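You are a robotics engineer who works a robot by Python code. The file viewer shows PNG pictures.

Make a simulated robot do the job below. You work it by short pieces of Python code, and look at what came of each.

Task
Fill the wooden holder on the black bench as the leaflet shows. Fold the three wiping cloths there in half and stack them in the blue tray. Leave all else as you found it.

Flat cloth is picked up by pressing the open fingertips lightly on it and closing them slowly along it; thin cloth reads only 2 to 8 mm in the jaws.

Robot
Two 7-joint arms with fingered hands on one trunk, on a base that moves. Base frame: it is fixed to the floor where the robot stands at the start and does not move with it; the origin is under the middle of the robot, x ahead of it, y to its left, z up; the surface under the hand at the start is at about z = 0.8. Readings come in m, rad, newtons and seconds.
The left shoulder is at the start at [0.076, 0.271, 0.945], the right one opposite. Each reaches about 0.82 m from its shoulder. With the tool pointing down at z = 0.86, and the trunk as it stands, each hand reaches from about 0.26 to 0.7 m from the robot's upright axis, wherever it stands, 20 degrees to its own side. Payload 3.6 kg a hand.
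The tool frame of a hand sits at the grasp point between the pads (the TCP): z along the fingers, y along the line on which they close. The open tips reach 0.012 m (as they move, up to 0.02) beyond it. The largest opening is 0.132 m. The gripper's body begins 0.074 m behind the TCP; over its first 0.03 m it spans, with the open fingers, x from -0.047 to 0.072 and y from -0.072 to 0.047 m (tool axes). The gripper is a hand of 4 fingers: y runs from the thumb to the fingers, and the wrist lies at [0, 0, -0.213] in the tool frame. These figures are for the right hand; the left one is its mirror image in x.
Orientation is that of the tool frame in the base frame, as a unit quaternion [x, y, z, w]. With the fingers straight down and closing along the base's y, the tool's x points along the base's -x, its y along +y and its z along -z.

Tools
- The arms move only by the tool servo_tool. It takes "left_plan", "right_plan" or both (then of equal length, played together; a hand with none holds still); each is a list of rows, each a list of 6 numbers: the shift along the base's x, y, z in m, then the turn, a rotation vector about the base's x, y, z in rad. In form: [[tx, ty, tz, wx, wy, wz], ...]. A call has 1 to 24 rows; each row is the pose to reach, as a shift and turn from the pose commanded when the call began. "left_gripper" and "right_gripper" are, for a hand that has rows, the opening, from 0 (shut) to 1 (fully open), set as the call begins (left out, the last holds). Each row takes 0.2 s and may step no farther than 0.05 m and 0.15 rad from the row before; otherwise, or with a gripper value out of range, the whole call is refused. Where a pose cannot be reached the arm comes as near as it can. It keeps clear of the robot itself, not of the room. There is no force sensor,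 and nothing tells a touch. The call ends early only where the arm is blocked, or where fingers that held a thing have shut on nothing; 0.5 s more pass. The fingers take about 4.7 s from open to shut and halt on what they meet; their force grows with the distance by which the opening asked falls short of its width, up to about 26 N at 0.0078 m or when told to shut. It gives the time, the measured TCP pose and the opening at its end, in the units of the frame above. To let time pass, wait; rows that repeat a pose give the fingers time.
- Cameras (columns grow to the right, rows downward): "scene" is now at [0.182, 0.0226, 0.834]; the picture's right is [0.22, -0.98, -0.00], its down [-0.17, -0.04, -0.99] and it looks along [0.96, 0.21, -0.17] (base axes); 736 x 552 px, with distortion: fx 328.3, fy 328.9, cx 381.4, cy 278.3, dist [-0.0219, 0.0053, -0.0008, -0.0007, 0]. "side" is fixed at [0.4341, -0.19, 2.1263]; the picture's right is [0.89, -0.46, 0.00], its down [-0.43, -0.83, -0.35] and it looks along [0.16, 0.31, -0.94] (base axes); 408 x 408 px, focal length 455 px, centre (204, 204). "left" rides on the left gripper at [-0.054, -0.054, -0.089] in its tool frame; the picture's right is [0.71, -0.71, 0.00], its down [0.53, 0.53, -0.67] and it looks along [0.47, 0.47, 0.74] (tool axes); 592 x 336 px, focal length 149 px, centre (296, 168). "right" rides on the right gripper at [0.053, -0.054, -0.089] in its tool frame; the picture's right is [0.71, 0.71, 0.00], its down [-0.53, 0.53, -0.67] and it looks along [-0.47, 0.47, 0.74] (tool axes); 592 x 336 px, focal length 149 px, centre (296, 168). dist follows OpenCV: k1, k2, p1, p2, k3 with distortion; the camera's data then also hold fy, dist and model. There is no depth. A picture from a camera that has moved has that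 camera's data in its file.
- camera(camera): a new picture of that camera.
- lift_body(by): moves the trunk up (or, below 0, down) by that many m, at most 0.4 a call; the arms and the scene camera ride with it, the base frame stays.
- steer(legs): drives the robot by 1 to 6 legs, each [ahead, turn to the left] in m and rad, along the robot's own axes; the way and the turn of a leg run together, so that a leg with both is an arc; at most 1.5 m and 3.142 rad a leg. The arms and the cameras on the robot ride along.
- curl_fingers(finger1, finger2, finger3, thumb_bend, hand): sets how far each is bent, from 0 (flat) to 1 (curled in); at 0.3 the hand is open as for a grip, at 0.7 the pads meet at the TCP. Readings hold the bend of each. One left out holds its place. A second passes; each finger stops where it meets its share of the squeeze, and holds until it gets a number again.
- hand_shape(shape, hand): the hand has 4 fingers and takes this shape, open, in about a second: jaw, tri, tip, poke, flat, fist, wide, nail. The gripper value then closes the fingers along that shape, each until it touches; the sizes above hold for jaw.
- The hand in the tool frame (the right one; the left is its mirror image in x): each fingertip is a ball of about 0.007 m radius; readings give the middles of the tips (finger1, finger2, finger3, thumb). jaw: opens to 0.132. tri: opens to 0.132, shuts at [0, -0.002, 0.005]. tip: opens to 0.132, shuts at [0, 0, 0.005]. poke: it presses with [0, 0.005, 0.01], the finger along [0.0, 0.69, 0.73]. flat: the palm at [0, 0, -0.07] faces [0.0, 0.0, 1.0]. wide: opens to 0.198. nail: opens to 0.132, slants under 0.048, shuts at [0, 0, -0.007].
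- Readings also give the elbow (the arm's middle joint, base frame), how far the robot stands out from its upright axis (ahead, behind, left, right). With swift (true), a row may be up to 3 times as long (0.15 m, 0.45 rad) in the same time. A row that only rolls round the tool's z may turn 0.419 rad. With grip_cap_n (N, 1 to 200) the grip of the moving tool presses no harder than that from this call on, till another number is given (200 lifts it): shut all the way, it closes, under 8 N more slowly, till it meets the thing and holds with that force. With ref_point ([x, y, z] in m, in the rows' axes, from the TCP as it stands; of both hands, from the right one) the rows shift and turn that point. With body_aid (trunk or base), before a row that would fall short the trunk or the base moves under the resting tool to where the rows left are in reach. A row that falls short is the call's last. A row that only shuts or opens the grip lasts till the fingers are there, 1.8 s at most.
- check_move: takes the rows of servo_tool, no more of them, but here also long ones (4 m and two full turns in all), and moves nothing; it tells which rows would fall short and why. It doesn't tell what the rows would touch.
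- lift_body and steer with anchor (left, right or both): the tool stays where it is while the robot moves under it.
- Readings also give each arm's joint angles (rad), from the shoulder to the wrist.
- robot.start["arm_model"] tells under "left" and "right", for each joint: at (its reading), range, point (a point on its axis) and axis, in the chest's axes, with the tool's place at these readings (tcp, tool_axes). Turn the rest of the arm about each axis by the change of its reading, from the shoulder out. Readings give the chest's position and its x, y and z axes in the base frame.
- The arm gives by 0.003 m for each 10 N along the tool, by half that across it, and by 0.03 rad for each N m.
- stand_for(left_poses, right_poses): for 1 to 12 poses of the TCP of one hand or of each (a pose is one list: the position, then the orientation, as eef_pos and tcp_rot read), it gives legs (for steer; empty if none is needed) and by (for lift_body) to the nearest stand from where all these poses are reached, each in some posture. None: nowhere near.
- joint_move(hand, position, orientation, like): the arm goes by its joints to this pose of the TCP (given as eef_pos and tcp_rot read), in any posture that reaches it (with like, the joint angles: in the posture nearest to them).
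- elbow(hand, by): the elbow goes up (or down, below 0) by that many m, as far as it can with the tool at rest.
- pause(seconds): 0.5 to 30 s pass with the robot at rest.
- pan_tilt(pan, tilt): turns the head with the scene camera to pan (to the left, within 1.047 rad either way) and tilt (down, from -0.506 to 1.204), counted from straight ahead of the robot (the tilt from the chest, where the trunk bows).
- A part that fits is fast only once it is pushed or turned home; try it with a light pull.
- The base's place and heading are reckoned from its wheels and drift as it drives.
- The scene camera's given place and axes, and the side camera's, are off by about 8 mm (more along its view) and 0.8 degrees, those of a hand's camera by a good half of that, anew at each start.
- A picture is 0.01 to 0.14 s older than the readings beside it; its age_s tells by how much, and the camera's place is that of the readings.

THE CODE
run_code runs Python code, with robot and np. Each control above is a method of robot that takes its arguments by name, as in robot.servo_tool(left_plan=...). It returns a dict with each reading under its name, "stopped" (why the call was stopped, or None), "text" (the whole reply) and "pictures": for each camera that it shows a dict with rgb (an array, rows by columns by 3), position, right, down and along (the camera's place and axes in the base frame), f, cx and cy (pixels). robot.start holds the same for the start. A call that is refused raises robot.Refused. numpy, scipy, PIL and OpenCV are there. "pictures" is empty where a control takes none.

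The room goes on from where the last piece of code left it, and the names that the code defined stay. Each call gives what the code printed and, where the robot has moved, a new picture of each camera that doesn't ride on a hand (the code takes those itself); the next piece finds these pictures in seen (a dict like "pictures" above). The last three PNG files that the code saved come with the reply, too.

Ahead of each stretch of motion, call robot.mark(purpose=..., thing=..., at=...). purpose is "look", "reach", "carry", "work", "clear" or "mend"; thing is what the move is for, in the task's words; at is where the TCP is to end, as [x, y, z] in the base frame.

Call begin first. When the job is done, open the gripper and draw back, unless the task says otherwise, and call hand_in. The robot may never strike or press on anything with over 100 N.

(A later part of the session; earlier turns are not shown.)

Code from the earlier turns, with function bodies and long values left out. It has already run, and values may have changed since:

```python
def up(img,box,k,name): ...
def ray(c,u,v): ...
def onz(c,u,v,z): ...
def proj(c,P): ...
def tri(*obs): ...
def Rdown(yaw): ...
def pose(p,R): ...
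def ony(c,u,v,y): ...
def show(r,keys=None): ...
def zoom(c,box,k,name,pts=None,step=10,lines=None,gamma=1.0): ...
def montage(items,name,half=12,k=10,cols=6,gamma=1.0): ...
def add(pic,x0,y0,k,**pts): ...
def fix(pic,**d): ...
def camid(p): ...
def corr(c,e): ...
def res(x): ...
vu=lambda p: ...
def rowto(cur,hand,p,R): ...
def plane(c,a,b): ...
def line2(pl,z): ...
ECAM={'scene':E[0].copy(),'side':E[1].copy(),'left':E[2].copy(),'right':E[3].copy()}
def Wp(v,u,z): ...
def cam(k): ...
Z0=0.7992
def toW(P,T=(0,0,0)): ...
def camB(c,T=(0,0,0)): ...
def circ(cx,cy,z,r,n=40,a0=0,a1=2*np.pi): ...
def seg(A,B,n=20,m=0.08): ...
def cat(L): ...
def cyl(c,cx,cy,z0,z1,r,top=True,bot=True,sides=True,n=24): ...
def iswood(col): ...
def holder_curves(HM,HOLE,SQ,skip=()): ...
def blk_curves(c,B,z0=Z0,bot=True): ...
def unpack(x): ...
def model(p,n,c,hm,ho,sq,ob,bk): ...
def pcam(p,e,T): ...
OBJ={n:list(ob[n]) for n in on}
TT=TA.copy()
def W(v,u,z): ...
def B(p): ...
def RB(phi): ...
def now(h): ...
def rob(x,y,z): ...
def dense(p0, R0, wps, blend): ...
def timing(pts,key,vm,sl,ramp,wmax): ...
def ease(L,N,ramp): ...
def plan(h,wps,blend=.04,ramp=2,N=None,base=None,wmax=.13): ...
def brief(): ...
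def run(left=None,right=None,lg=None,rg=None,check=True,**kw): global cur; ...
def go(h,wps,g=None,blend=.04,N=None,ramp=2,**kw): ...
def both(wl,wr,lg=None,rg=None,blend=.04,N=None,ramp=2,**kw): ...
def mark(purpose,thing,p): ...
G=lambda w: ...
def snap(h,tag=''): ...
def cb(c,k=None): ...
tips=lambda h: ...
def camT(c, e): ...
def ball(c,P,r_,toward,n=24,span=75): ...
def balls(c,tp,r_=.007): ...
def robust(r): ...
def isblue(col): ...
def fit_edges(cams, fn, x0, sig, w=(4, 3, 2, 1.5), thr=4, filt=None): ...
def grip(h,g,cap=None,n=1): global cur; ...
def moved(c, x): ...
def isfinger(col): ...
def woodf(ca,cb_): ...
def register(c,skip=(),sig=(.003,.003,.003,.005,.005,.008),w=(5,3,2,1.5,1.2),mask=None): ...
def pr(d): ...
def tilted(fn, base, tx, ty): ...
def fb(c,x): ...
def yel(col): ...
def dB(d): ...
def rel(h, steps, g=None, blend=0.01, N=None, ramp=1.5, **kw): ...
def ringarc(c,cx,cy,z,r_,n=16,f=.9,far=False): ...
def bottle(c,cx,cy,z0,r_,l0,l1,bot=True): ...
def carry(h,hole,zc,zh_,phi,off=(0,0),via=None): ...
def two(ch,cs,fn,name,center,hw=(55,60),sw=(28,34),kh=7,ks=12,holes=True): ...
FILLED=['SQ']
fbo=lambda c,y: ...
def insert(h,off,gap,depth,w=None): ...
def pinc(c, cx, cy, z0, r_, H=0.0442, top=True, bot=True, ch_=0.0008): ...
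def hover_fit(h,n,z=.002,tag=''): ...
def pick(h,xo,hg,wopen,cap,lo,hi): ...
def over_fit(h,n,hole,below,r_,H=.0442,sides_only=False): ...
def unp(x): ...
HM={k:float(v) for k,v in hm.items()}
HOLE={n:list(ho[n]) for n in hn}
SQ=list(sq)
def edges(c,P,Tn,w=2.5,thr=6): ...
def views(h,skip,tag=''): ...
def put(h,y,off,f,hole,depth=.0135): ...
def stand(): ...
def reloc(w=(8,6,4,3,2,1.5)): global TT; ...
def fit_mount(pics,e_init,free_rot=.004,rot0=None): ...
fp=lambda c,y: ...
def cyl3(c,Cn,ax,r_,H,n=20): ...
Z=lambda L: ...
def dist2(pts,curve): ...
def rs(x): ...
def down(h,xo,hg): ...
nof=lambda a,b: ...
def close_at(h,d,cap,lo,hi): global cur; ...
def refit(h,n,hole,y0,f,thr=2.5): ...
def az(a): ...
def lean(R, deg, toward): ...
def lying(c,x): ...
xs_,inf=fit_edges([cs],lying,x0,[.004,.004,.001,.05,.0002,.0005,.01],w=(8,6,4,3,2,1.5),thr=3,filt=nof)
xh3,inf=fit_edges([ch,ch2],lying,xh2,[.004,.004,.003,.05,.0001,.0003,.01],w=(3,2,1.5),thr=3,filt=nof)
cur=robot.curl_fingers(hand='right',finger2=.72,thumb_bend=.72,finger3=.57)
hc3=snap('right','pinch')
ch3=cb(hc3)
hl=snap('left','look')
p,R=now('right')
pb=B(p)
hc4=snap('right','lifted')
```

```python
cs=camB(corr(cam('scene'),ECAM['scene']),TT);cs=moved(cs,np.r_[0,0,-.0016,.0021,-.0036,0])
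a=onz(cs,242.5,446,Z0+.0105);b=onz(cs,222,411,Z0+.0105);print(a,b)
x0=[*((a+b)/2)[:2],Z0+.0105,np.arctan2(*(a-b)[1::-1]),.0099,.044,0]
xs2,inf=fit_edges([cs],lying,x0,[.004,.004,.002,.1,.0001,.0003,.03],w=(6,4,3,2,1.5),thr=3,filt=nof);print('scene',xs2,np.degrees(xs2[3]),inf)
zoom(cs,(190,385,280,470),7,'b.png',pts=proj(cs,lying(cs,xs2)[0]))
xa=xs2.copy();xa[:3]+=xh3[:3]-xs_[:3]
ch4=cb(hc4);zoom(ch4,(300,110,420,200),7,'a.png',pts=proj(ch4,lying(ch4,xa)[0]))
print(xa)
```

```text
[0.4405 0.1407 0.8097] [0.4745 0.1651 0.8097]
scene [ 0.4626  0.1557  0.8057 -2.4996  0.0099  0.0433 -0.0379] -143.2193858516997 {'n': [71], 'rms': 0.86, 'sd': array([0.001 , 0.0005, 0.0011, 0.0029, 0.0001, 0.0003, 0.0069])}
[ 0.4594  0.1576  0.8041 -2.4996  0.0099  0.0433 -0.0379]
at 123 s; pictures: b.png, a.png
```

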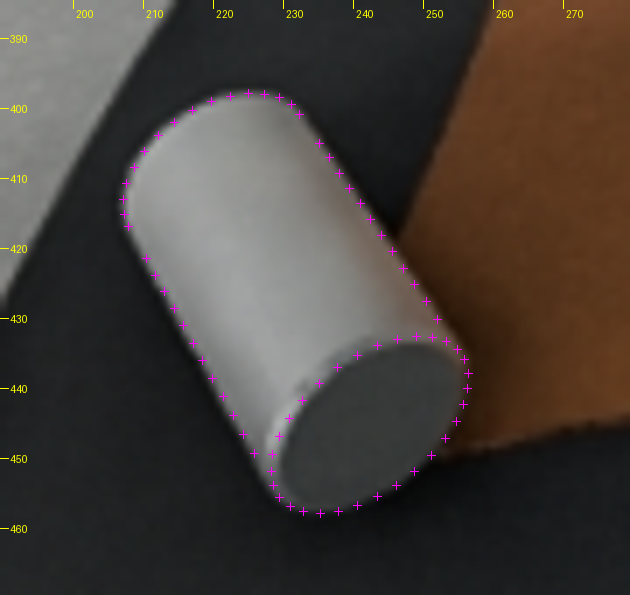

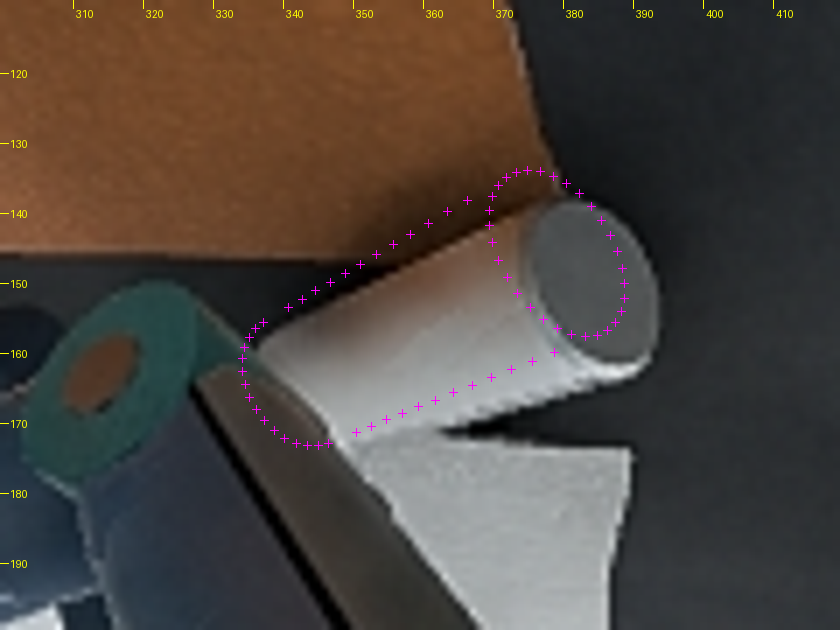

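```python
csA=moved(cs,np.r_[xh3[:3]-xs_[:3],0,0,0])
x0=np.array([.4545,.1555,.809,np.radians(217),.0099,.044,.03])
xj,inf=fit_edges([csA,ch4],lying,x0,[.004,.004,.002,.1,.0001,.0003,.04],w=(5,4,3,2,1.5),thr=3,filt=nof);print(xj,np.degrees(xj[3]),inf)
two(ch4,csA,lambda c:lying(c,xj),'b.png',xj[:3],hw=(45,35),sw=(40,40),kh=7,ks=7,holes=False)
assert inf['rms']<1.1
cur=robot.curl_fingers(hand='right',finger2=.6,thumb_bend=.6,finger3=.56)
A_=np.degrees(xj[3])%360;Rg=lean(RB(A_-180),40,A_)
pin_pt=xj[:3]+(az(A_)+[0,0,xj[6]])*.011;tcp=W(*pin_pt)-Rg.apply([0,0,.005])
go('right',[(tcp+[0,0,.034],Rg,.02),(tcp+[0,0,.021],Rg,.01)],blend=.012)
brief();print(cur['right_bend'],cur['right_fingertips'])
hc2=snap('right','pre');ch2=cb(hc2)
xh4,inf=fit_edges([ch4,ch2],lying,xj,[.004,.004,.003,.05,.0001,.0003,.02],w=(4,3,2,1.5),thr=3,filt=nof);print('both',xh4,np.degrees(xh4[3]),inf)
xh5,inf=fit_edges([ch2],lying,xh4,[.002,.002,.001,.03,.0001,.0003,.02],w=(3,2,1.5),thr=3,filt=nof);print('one',xh5,np.degrees(xh5[3]),inf)
print(tips('right'))
zoom(ch2,(230,80,370,200),7,'a.png',pts=np.vstack([proj(ch2,lying(ch2,xh5)[0]),proj(ch2,tips('right'))]),step=20)
```

```text
[0.4559 0.1559 0.8082 3.7703 0.0099 0.0436 0.0308] 216.02459355794252 {'n': [60, 59], 'rms': 0.94, 'sd': array([0.0001, 0.0001, 0.0001, 0.0021, 0.    , 0.0002, 0.0052])}
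left vuz [0.473  0.4539 0.98  ] phi 13.6 zaxis [-0.006 -0.002 -1.   ] w 0.0345 q [1.663, 1.295, -1.477, 1.841, -1.307, 1.47, -0.681]
right vuz [0.444  0.1469 0.8328] phi 36.1 zaxis [ 0.516  0.375 -0.77 ] w 0.0375 q [1.606, 0.384, -1.78, 2.199, 0.578, -1.377, 0.415]
t 126.4 stopped None chest [0.0752, 0.0932, 1.1125]
[1.0, 0.6, 0.56, 0.61] [[-0.0171, 0.0, -0.0384], [-0.0008, 0.023, 0.0052], [-0.0306, 0.0004, 0.0044], [-0.0003, -0.0228, 0.0049]]
both [0.4558 0.1547 0.809  3.7321 0.0096 0.0433 0.0117] 213.8317992004648 {'n': [61, 64], 'rms': 1.12, 'sd': array([0.0001, 0.0002, 0.0001, 0.0037, 0.    , 0.0003, 0.0039])}
one [0.4559 0.1546 0.8089 3.7272 0.0095 0.0433 0.0066] 213.5519963166283 {'n': [66], 'rms': 1.04, 'sd': array([0.0004, 0.0007, 0.0004, 0.0052, 0.0001, 0.0003, 0.0055])}
[[0.4348 0.1403 0.8733]
 [0.4336 0.1678 0.8293]
 [0.465  0.1628 0.8489]
 [0.4601 0.1305 0.8292]]
at 126 s; pictures: scene, side, b.png, a.png
```

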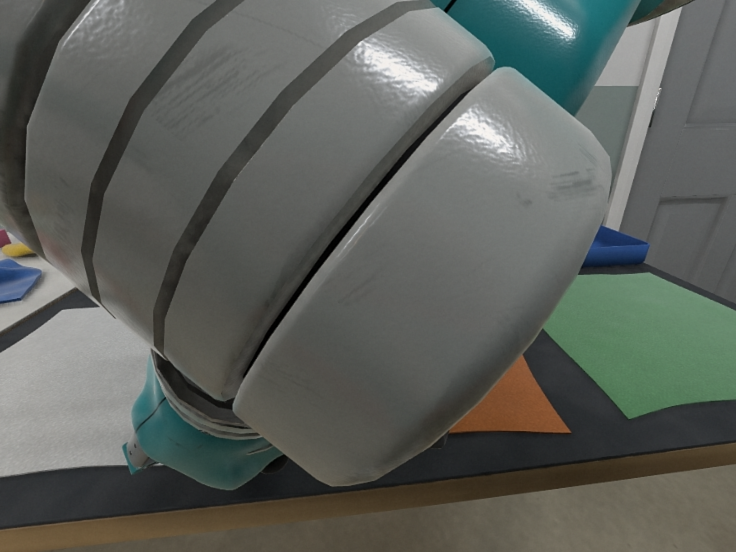

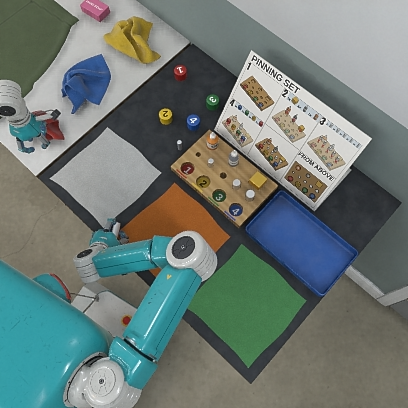

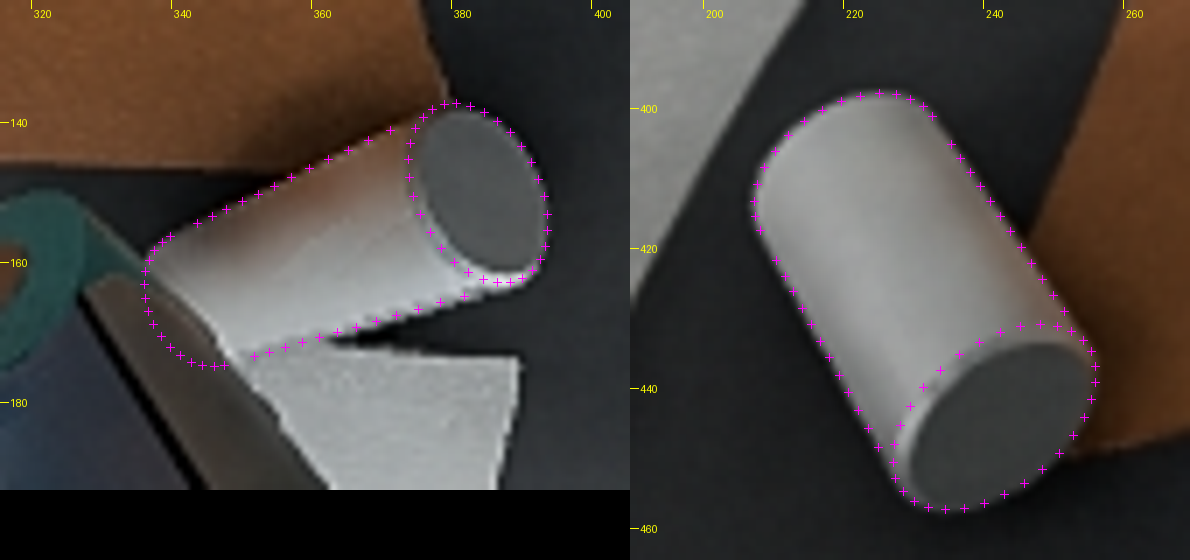

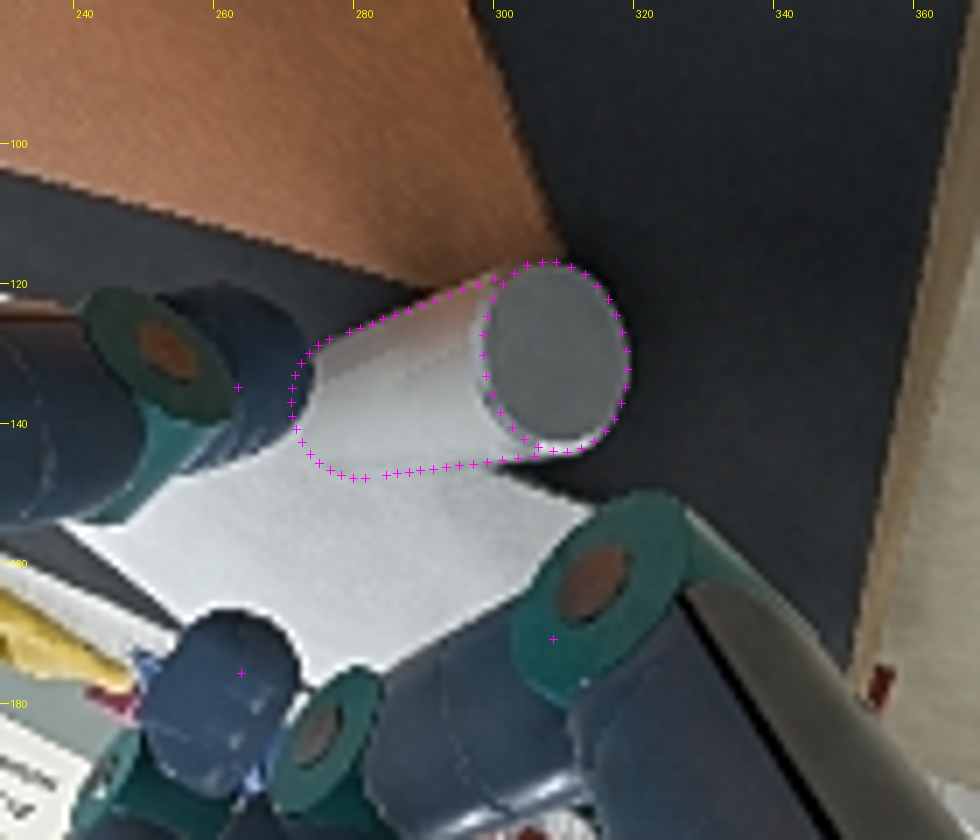

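```python
rel('right',[([0,-.0004,-.0183],None,.005)])
print(tips('right'),cur['right_fingertips'],cur['stopped'])
cur=robot.curl_fingers(hand='right',finger2=.675,thumb_bend=.66)
print(cur['time_s'],cur['right_bend'],cur['right_fingertips'],cur['right_width'])
hc3=snap('right','pinch');ch3=cb(hc3)
zoom(ch3,(240,110,350,200),10,'a.png',pts=np.vstack([proj(ch3,lying(ch3,xh4)[0]),proj(ch3,tips('right'))]),step=20,gamma=.7)
```

```text
[[0.4353 0.1402 0.855 ]
 [0.4341 0.1676 0.811 ]
 [0.4655 0.1626 0.8306]
 [0.4606 0.1303 0.811 ]] [[-0.0171, 0.0, -0.0384], [-0.0008, 0.023, 0.0052], [-0.0306, 0.0004, 0.0044], [-0.0003, -0.0228, 0.0049]] None
129.3 [1.0, 0.65, 0.56, 0.65] [[-0.0171, 0.0, -0.0384], [0.0001, 0.0134, 0.0063], [-0.0306, 0.0004, 0.0044], [0.0001, -0.0154, 0.0049]] 0.0344
at 129 s; pictures: scene, side, a.png
```

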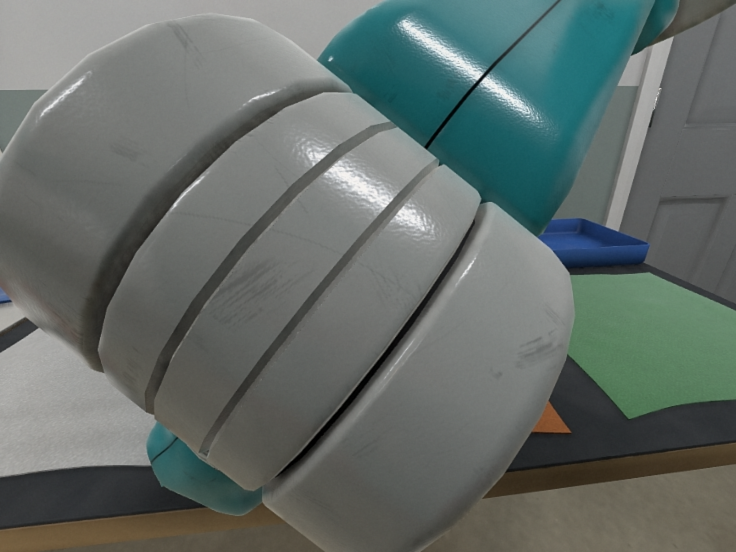

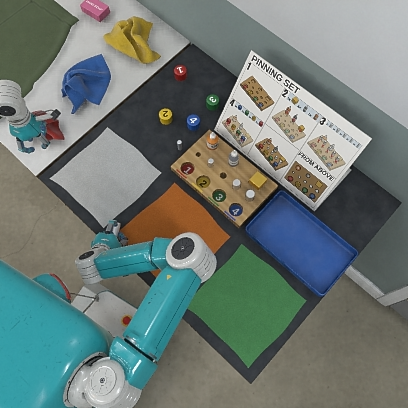

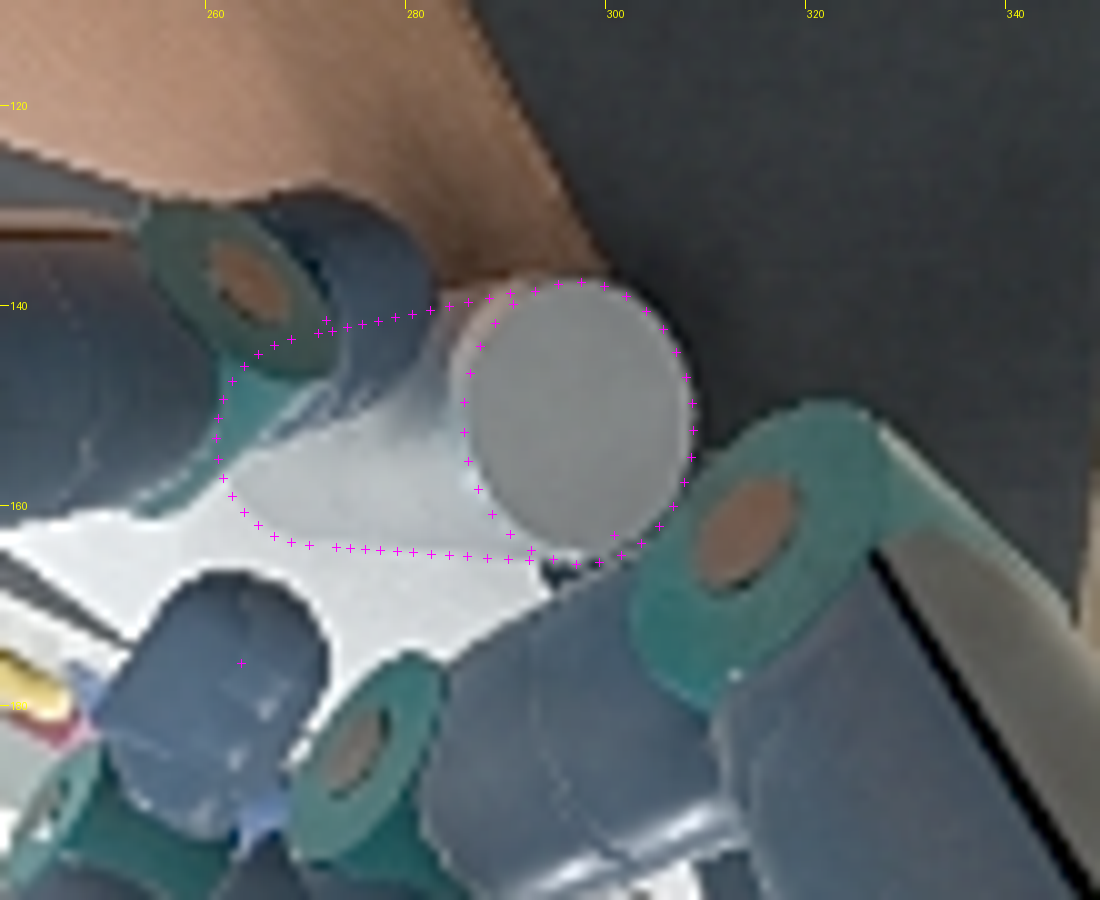

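```python
rel('right',[([0,0,.006],None,.004),([.004,0,.016],None,.006)],blend=.003)
print(cur['right_bend'],cur['right_fingertips'],cur['stopped'])
hc4=snap('right','lifted');zoom(hc4,(240,110,350,200),10,'a.png',step=20,gamma=.7,pts=proj(ch3,lying(ch3,xh4)[0]))
```

```text
[1.0, 0.65, 0.56, 0.65] [[-0.0171, 0.0, -0.0384], [0.0001, 0.0134, 0.0063], [-0.0306, 0.0004, 0.0044], [0.0001, -0.0154, 0.0049]] None
at 131 s; pictures: scene, side, a.png
```

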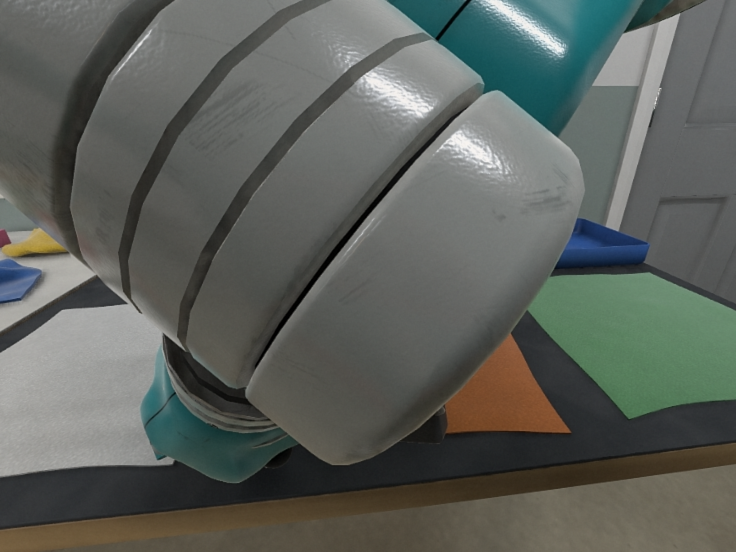

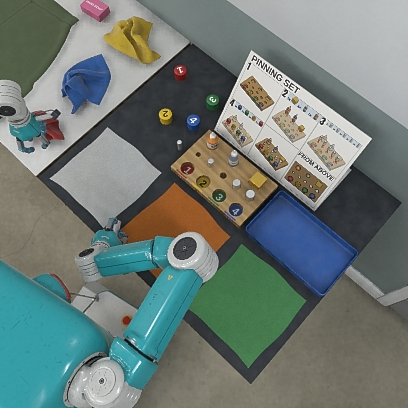

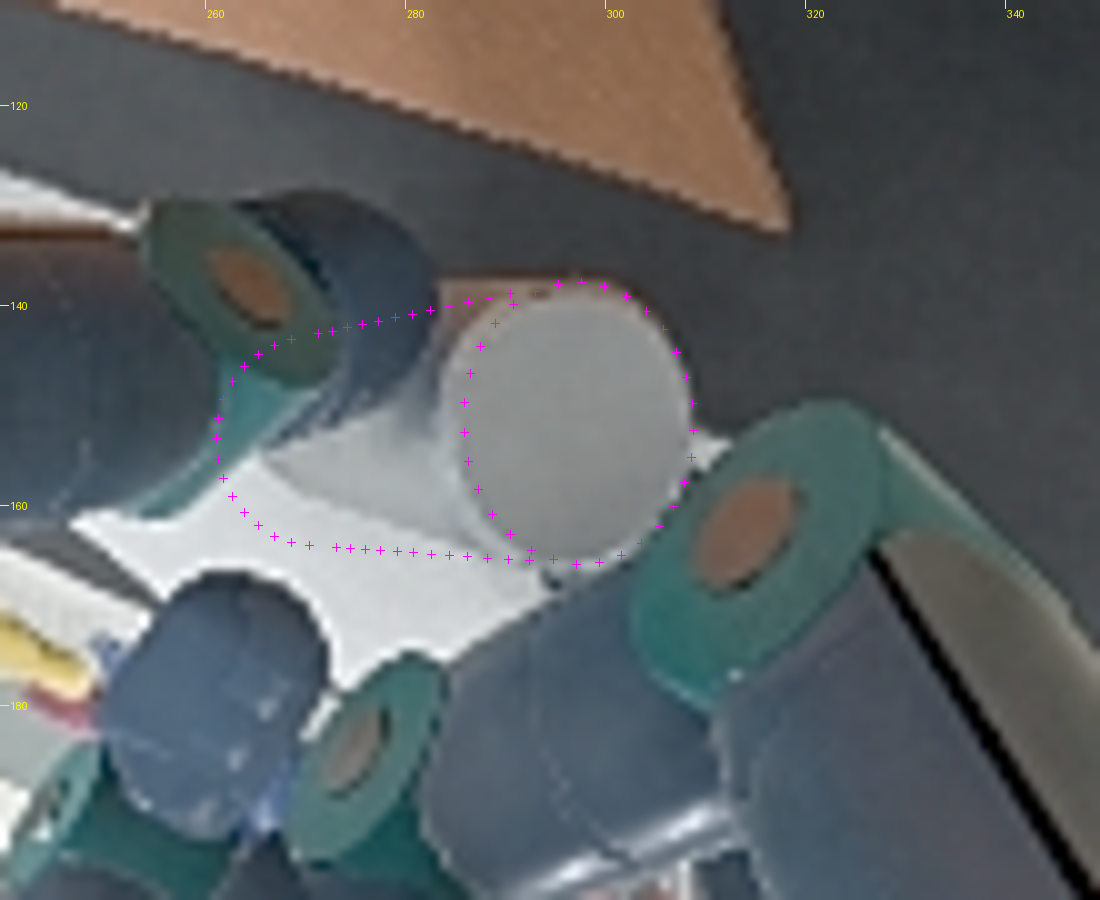

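```python
mark('mend','middle steel pin, to stand it up on the bench',W(.51,-.128,.836))
pb=B(now('right')[0])
Rs_=lean(RB(-85),30,-85)
go('right',[(W(pb[0]+.02,pb[1]-.03,.856),lean(RB(25),25,205),.02),(W(.50,0,.858),RB(-30),.025),(W(.51,-.128,.852),Rs_,.025)],blend=.04)
brief();print(cur['right_bend'],cur['right_fingertips'],tips('right'))
hc5=snap('right','upright');ch5=cb(hc5);cs=cb(cam('scene'),'scene')
zoom(ch5,(230,90,360,200),8,'a.png',step=10,gamma=.7)
u,v=proj(cs,[.51,-.128,.83])[0]
zoom(cs,(u-70,v-70,u+90,v+60),7,'b.png',step=10,gamma=.8)
```

```text
left vuz [0.473  0.4538 0.9801] phi 13.6 zaxis [-0.006 -0.002 -1.   ] w 0.0345 q [1.662, 1.293, -1.478, 1.841, -1.309, 1.468, -0.681]
right vuz [ 0.5099 -0.128   0.8529] phi -85.1 zaxis [-0.042  0.492 -0.869] w 0.0344 q [1.091, 1.538, -1.368, 2.175, 1.824, -0.768, 0.819]
t 135.1 stopped None chest [0.0751, 0.093, 1.1132]
[1.0, 0.65, 0.56, 0.65] [[-0.0171, 0.0, -0.0384], [0.0001, 0.0134, 0.0063], [-0.0306, 0.0004, 0.0044], [0.0001, -0.0154, 0.0049]] [[ 0.5127 -0.1618  0.8778]
 [ 0.5229 -0.1237  0.8475]
 [ 0.5123 -0.1524  0.834 ]
 [ 0.4943 -0.1268  0.8487]]
at 135 s; pictures: scene, side, a.png, b.png
```

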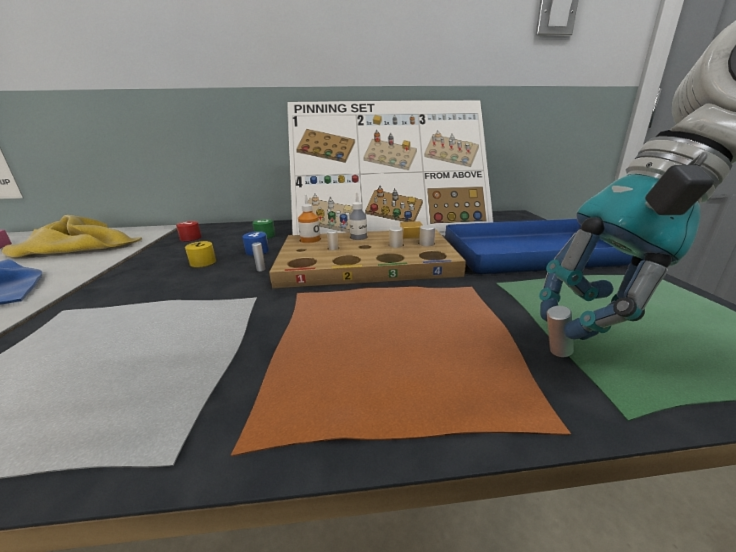

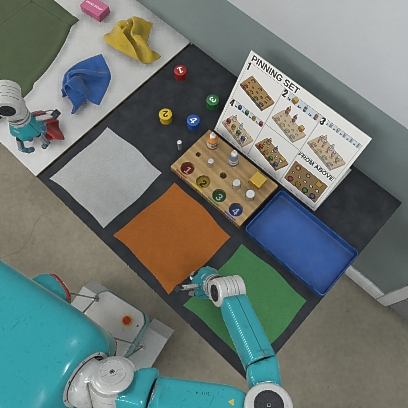

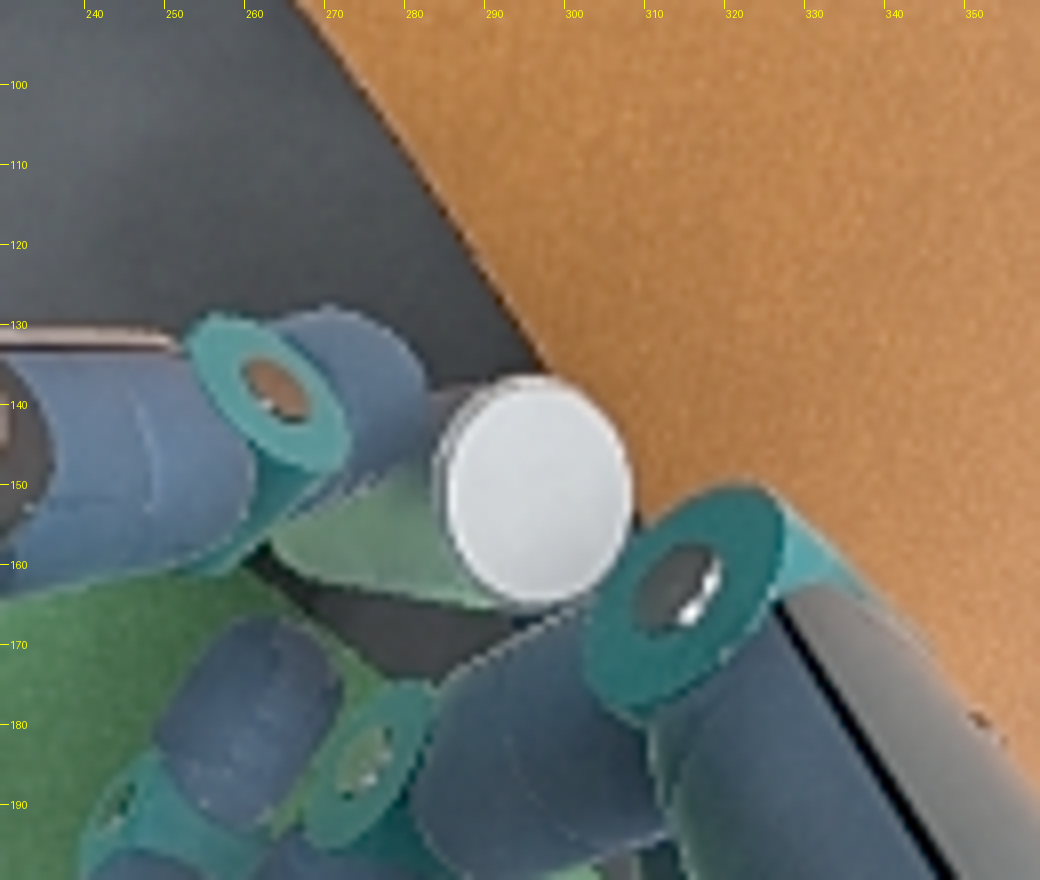

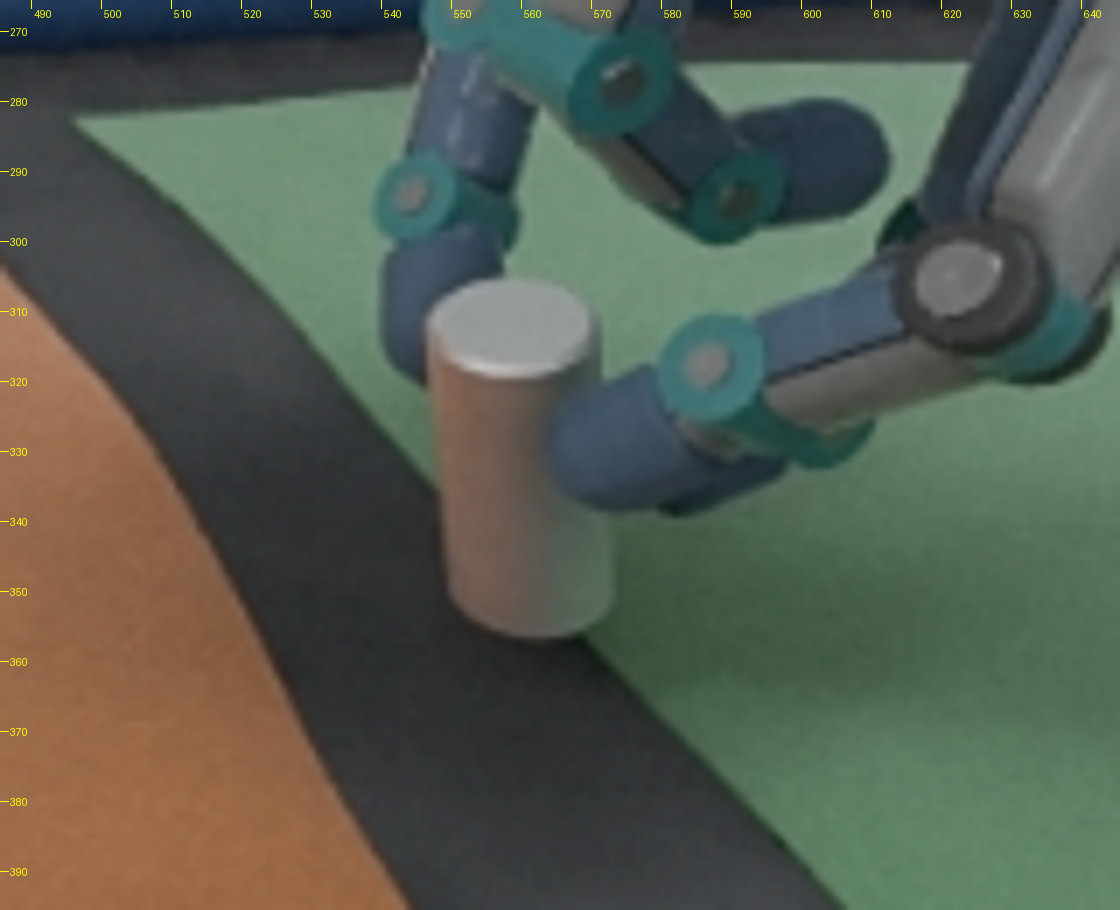

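```python
csA=moved(cs,np.r_[0,0,-.0016,.0021,-.0036,0])
def free(c,x):
    ax=np.array([x[3],x[4],1.]);m=cyl3(c,x[:3],ax,x[5],x[6],16)
    return cat([m['top'],m['bot'],(m['s1'][0][2:-2],m['s1'][1][2:-2]),(m['s2'][0][2:-2],m['s2'][1][2:-2])])
x0=[.509,-.127,.838,0,.25,.0099,.044]
xf,inf=fit_edges([ch5],free,x0,[.003,.003,.002,.1,.1,.0001,.0003],w=(5,4,3,2,1.5),thr=3,filt=nof);print('hand',xf,inf)
def free2(c,x):
    y=x[:7].copy()
    if 'dist' in c: y[:3]+=x[7:10]
    return free(c,y)
xg,inf=fit_edges([ch5,csA],free2,np.r_[xf,.003,-.002,.001],[.003,.003,.002,.1,.1,.0001,.0003,.002,.002,.002],w=(7,5,4,3,2,1.5),thr=3,filt=nof);print('both',xg,inf)
ax=np.array([xg[3],xg[4],1]);ax/=np.linalg.norm(ax);print('tilt',np.degrees(np.arccos(ax[2])),np.degrees(np.arctan2(ax[1],ax[0])),'bottom (bench frame)',xg[:3]+xg[7:]-ax*.023)
two(ch5,csA,lambda c:free2(c,xg),'a.png',xg[:3],hw=(40,35),sw=(40,40),kh=8,ks=7,holes=False)
print(onz(csA,532,400,Z0+.002),onz(csA,604,393,Z0+.002),onz(csA,524,355,Z0+.002),onz(csA,570,357,Z0+.002))
```

```text
hand [ 0.5115 -0.1274  0.8335  0.0337  0.3379  0.0098  0.0438] {'n': [42], 'rms': 0.97, 'sd': array([0.0004, 0.0001, 0.001 , 0.0102, 0.0059, 0.0001, 0.0003])}
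both [ 0.5122 -0.1272  0.833   0.0026  0.3244  0.0098  0.0442 -0.001  -0.003   0.0011] {'n': [44, 51], 'rms': 0.94, 'sd': array([0.0004, 0.0001, 0.0008, 0.0059, 0.0038, 0.0001, 0.0002, 0.001 , 0.0009, 0.0008])}
tilt 17.972228113958206 89.54683515486356 bottom (bench frame) [ 0.5111 -0.1373  0.8123]
[ 0.4648 -0.0837  0.8012] [ 0.464  -0.1481  0.8012] [ 0.5221 -0.1066  0.8012] [ 0.5128 -0.1496  0.8012]
at 135 s; pictures: a.png
```

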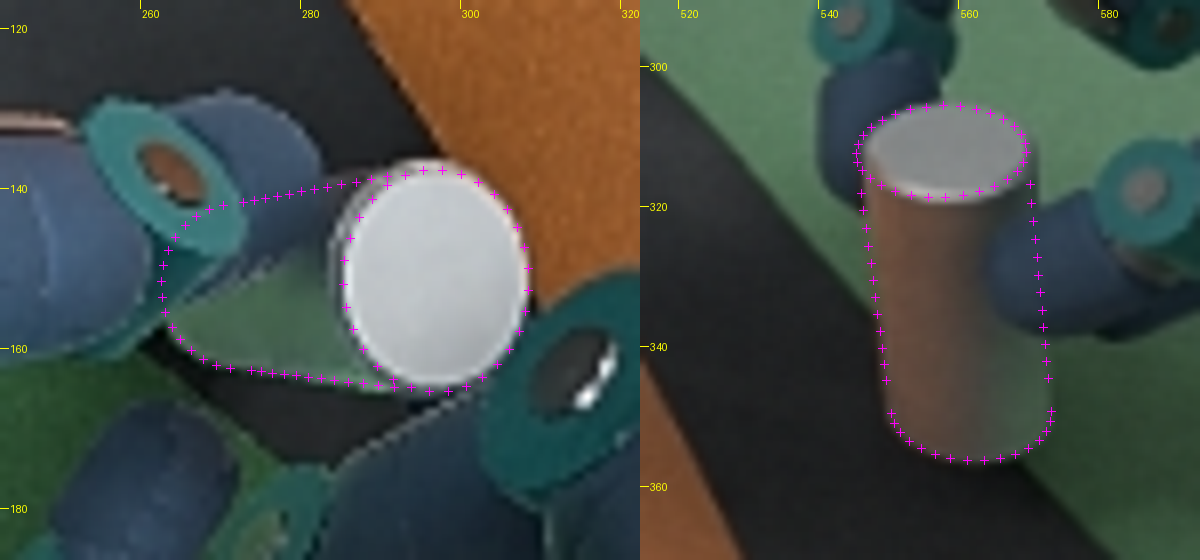

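```python
def about(h,pivotB,shift,wB,n=6):
    global cur
    ref=W(*pivotB)-now(h)[0];t=ease(1.,n,2)
    rows=[list(map(float,np.r_[dB(shift)*a,dB(wB)*a])) for a in t]
    cur=robot.servo_tool(**{h+'_plan':rows},ref_point=list(map(float,ref)))
about('right',xg[:3],[0,.003,-.008],[np.radians(17),0,0])
print(tips('right'),cur['stopped'])
ch5=cb(snap('right','upright2'));csA=moved(cb(cam('scene'),'scene'),np.r_[0,0,-.0016,.0021,-.0036,0])
x0=xg.copy();x0[:3]+=[0,.003,-.008];x0[4]=.02
xg2,inf=fit_edges([ch5,csA],free2,x0,[.003,.003,.002,.1,.1,.0001,.0003,.001,.001,.001],w=(4,3,2,1.5),thr=3,filt=nof);print('both',xg2,inf)
ax=np.array([xg2[3],xg2[4],1]);ax/=np.linalg.norm(ax);print('tilt',np.degrees(np.arccos(ax[2])),'bottom',xg2[:3]+xg2[7:]-ax*.023)
two(ch5,csA,lambda c:free2(c,xg2),'a.png',xg2[:3],hw=(40,35),sw=(50,45),kh=7,ks=8,holes=False)
```

```text
[[ 0.5134 -0.17    0.8572]
 [ 0.5236 -0.1247  0.8394]
 [ 0.513  -0.148   0.818 ]
 [ 0.4949 -0.128   0.8396]] None
both [ 0.5129 -0.1238  0.8242 -0.0242  0.0347  0.0098  0.0445 -0.0023 -0.0035  0.002 ] {'n': [27, 51], 'rms': 0.79, 'sd': array([0.0003, 0.0003, 0.0006, 0.0071, 0.0061, 0.0001, 0.0002, 0.0006, 0.0007, 0.0006])}
tilt 2.4243554465476302 bottom [ 0.5112 -0.1282  0.8032]
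at 137 s; pictures: scene, side, a.png
```

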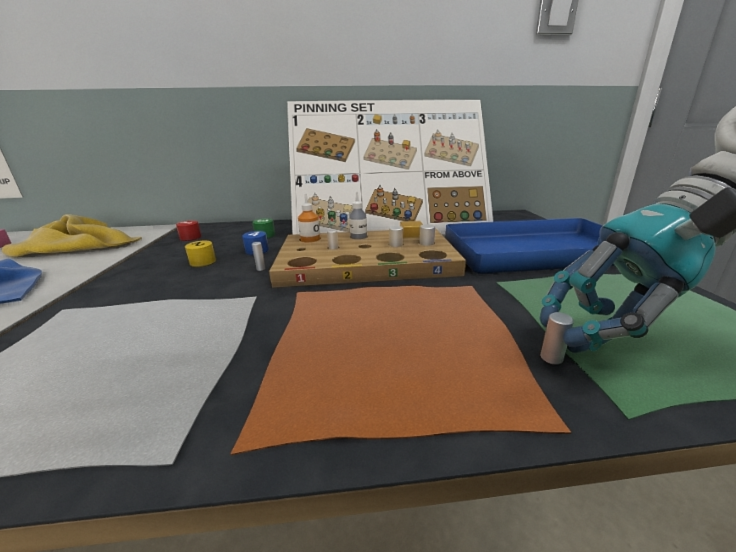

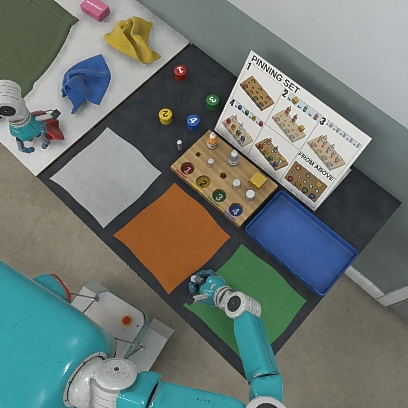

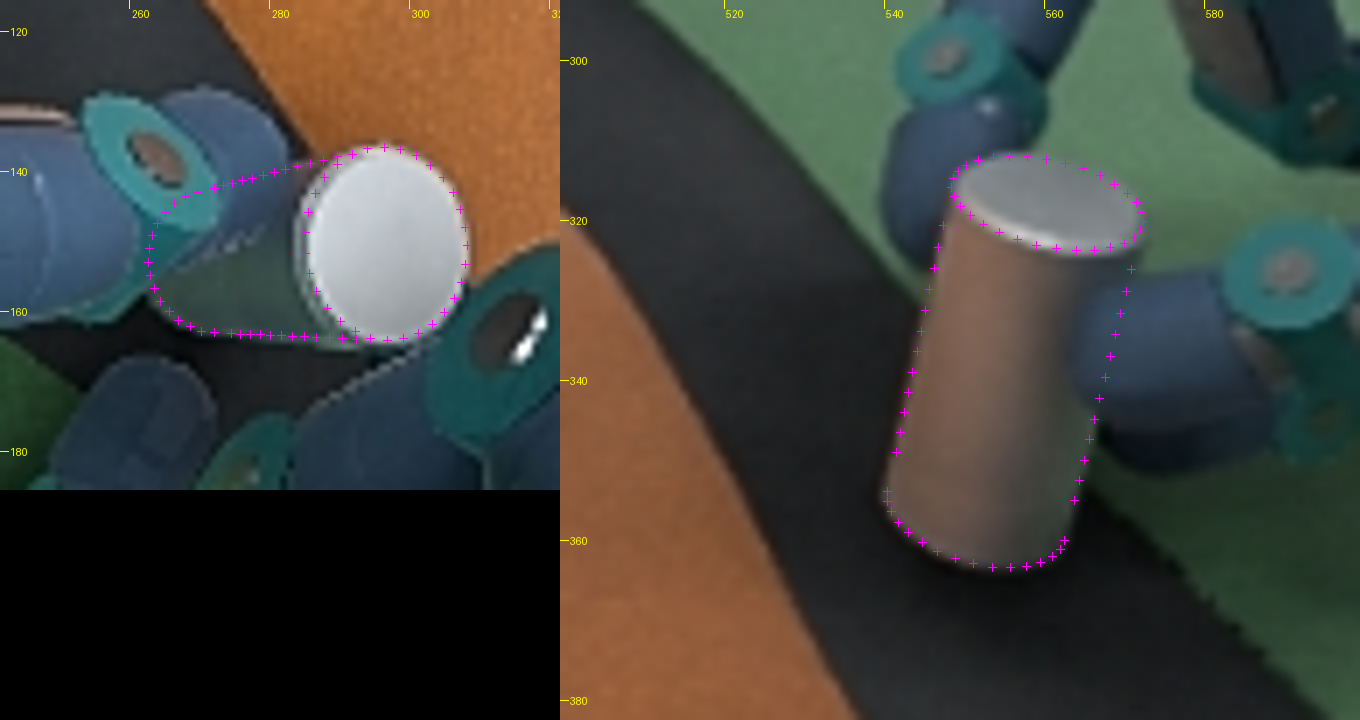

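```python
rel('right',[([0,0,-.004],None,.002)])
cur=robot.curl_fingers(hand='right',finger2=.57,thumb_bend=.57)
print(cur['right_bend'],cur['right_fingertips'])
cs=moved(cb(cam('scene'),'scene'),np.r_[0,0,-.0016,.0021,-.0036,0]);zoom(cs,(510,290,610,380),6,'a.png')
p,R=now('right');pb=B(p)
mark('clear','middle steel pin',rob(.37,-.33,1.02))
go('right',[(W(pb[0]+.002,pb[1]-.035,pb[2]+.035),R,.015),(W(pb[0]+.002,pb[1]-.06,pb[2]+.09),lean(RB(-75),35,-75),.03)],blend=.02)
cs=moved(cb(cam('scene'),'scene'),np.r_[0,0,-.0016,.0021,-.0036,0])
xo,inf=fit_edges([cs],fp,[.511,-.128,Z0,.0099],[.004,.004,.0005,.0002],w=(4,3,2,1.5),thr=3);print(xo,inf)
zoom(cs,(510,290,610,380),6,'b.png',pts=proj(cs,fp(cs,xo)[0]))
```

```text
[1.0, 0.57, 0.56, 0.56] [[-0.0171, 0.0, -0.0384], [0.0, 0.0276, 0.0061], [-0.0306, 0.0004, 0.0044], [0.0001, -0.0296, 0.005]]
[ 0.509  -0.1289  0.7976  0.0098] {'n': [87], 'rms': 0.98, 'sd': array([0.0005, 0.0004, 0.0004, 0.0001])}
at 141 s; pictures: scene, side, a.png, b.png
```

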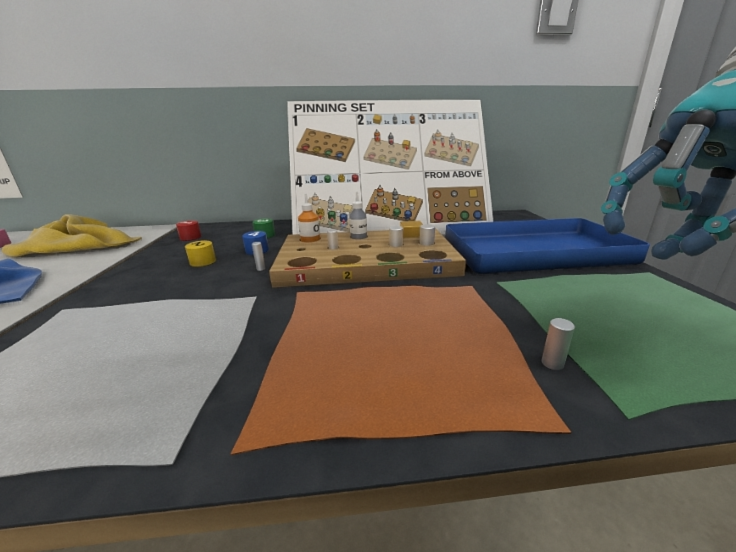

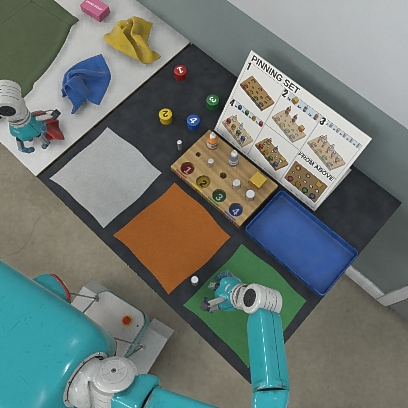

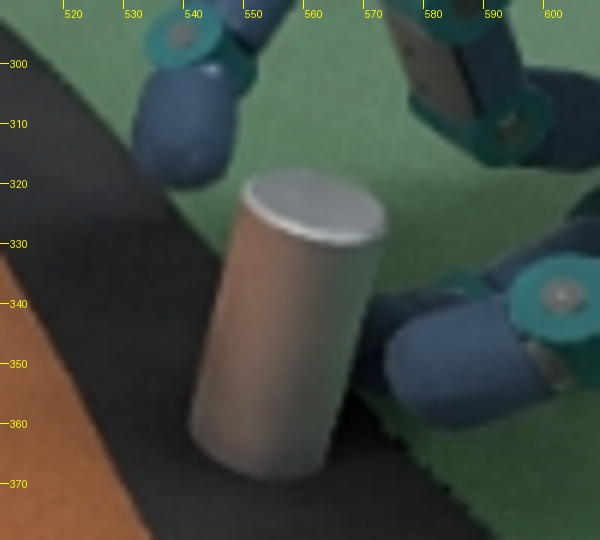

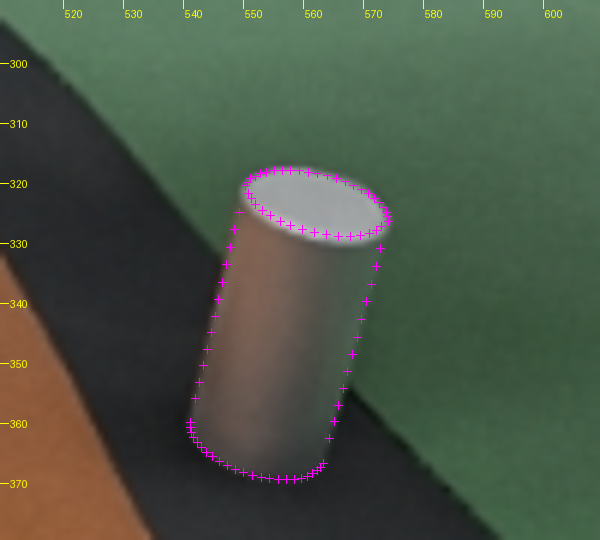

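```python
OBJ['p4']=[xo[0],xo[1],.0099,.046]
go('right',[(rob(.37,-.31,1.0),RB(stand()[2]-10),.04)],g=G(.06))
def drive_to(v,u,th,c=.06):
    v0,u0,t0=stand();hd=lambda a:np.array([np.cos(np.radians(a)),np.sin(np.radians(a))])
    d=np.array([v,u])+c*hd(th)-np.array([v0,u0])-c*hd(t0);return np.linalg.norm(d),np.degrees(np.arctan2(d[1],d[0])),t0
L_,a_,t0=drive_to(.243,.125,-45);print(L_,a_,t0)
o=OBJ['p4'];mark('reach','middle steel pin',W(o[0],o[1],.841))
arc=2*(a_-t0)
cur=robot.steer(legs=[[float(L_),float(np.radians(arc))],[0,float(np.radians(-45-t0-arc))]]);print(cur['stopped'],stand())
cur=robot.pan_tilt(pan=.9,tilt=.38)
brief();print(cur['right_fingertips'],cur['right_shape'])
c=reloc(w=(10,8,6,4,3,2,1.5));print(stand())
zoom(c,(200,200,660,400),3,'a.png',pts=proj(c,holder_curves(HM,HOLE,SQ,FILLED)[0]),step=20)
```

```text
0.1346109506021947 4.199087270033072 12.323409563275934
None (np.float64(0.2550862331415206), np.float64(0.09936092891021037), np.float64(-44.51400371370173))
left vuz [ 0.7915 -0.0047  0.9796] phi -43.3 zaxis [-0.004  0.005 -1.   ] w 0.0345 q [1.663, 1.292, -1.475, 1.841, -1.307, 1.471, -0.677]
right vuz [ 0.3005 -0.3822  1.0002] phi -54.1 zaxis [ 0.001  0.002 -1.   ] w 0.0602 q [1.384, 1.461, -1.04, 2.171, 1.836, -1.628, -0.36]
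t 149.4 stopped None chest [0.2157, 0.1731, 1.1121]
[[0.0376, 0.0001, 0.0045], [-0.0004, 0.0358, 0.0052], [-0.0372, -0.0001, 0.0049], [0.0001, -0.0369, 0.0052]] jaw
reloc [-0.0017  0.0034  0.0052] -> [-0.004   0.0027  0.0052 -0.0011  0.0016 -0.0029] 245 0.6481002768691146
(np.float64(0.25732776396094215), np.float64(0.10004078141440424), np.float64(-44.515847677672))
at 149 s; pictures: scene, side, a.png
```

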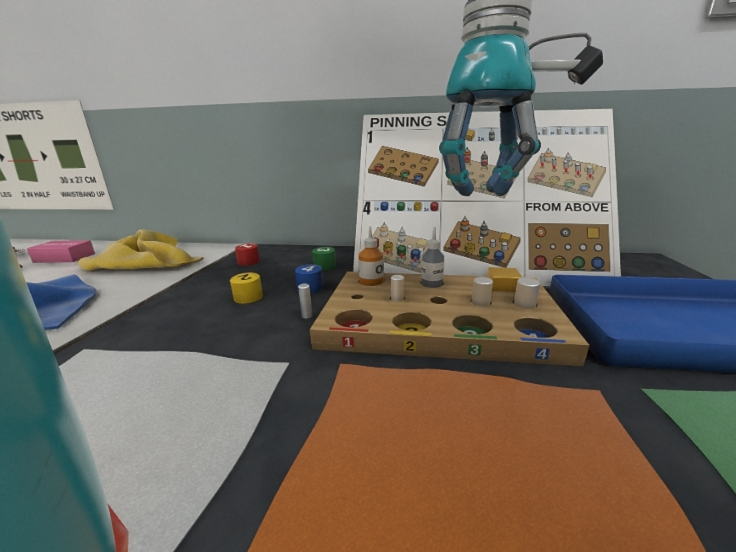

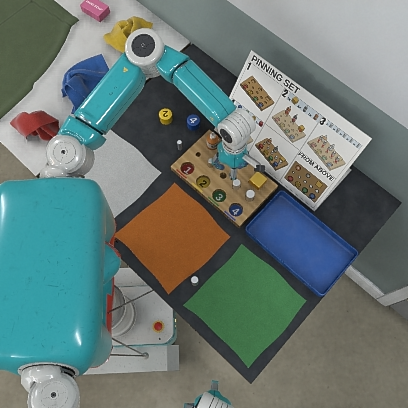

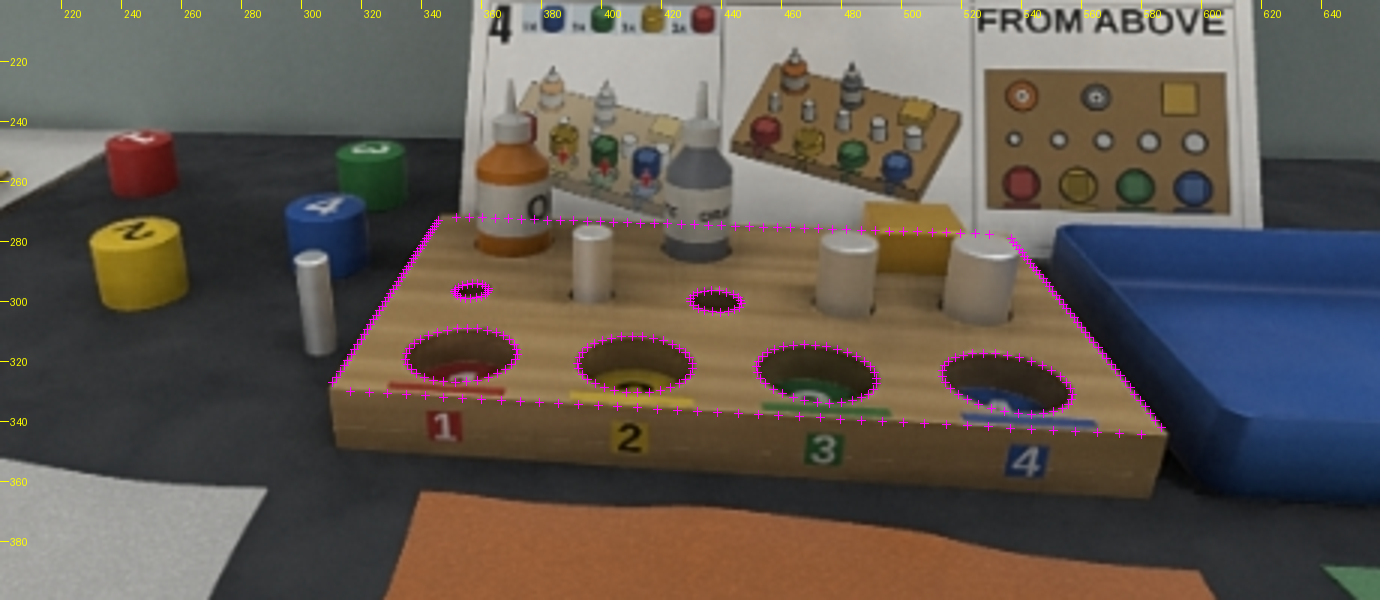

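```python
def hover_fit(h,n,z=.002):
    o=OBJ[n];c=cb(snap(h,n+' hover'))
    xo,inf=fit_edges([c],fp,[o[0],o[1],Z0+z,o[2]],[.004,.004,.001,.0002],w=(6,4,3,2,1.5),thr=4,filt=nof)
    print(n,xo,inf,'delta mm',(xo[:2]-B(now(h)[0])[:2])*1e3,cur[h+'_fingertips'])
    u,v=proj(c,[xo[0],xo[1],xo[2]+.03])[0]
    zoom(c,(u-55,v-45,u+55,v+55),6,'a.png',pts=proj(c,fp(c,xo)[0]),step=20)
    return xo
go('left',[(W(o[0],o[1],.92),RB(-40),.04),(W(o[0],o[1],.87),RB(-40),.018)],blend=.035,g=G(.046))
brief();xo=hover_fit('left','p4')
```

```text
left vuz [ 0.509  -0.1289  0.8703] phi -40.0 zaxis [-0.003  0.002 -1.   ] w 0.0463 q [1.702, 0.482, -1.555, 1.918, -1.529, 1.274, 0.265]
right vuz [ 0.3028 -0.3815  1.0002] phi -54.1 zaxis [ 0.001  0.002 -1.   ] w 0.0602 q [1.384, 1.461, -1.04, 2.171, 1.836, -1.628, -0.36]
t 152.3 stopped None chest [0.2157, 0.1731, 1.112]
p4 [ 0.5098 -0.1273  0.7985  0.01  ] {'n': [88], 'rms': 0.69, 'sd': array([0.0001, 0.0004, 0.0006, 0.0001])} delta mm [0.7826 1.5998] [[-0.0294, -0.0003, 0.0053], [-0.0004, 0.0285, 0.0044], [0.0301, 0.0005, 0.0045], [0.0, -0.0301, 0.0052]]
at 152 s; pictures: scene, side, a.png
```

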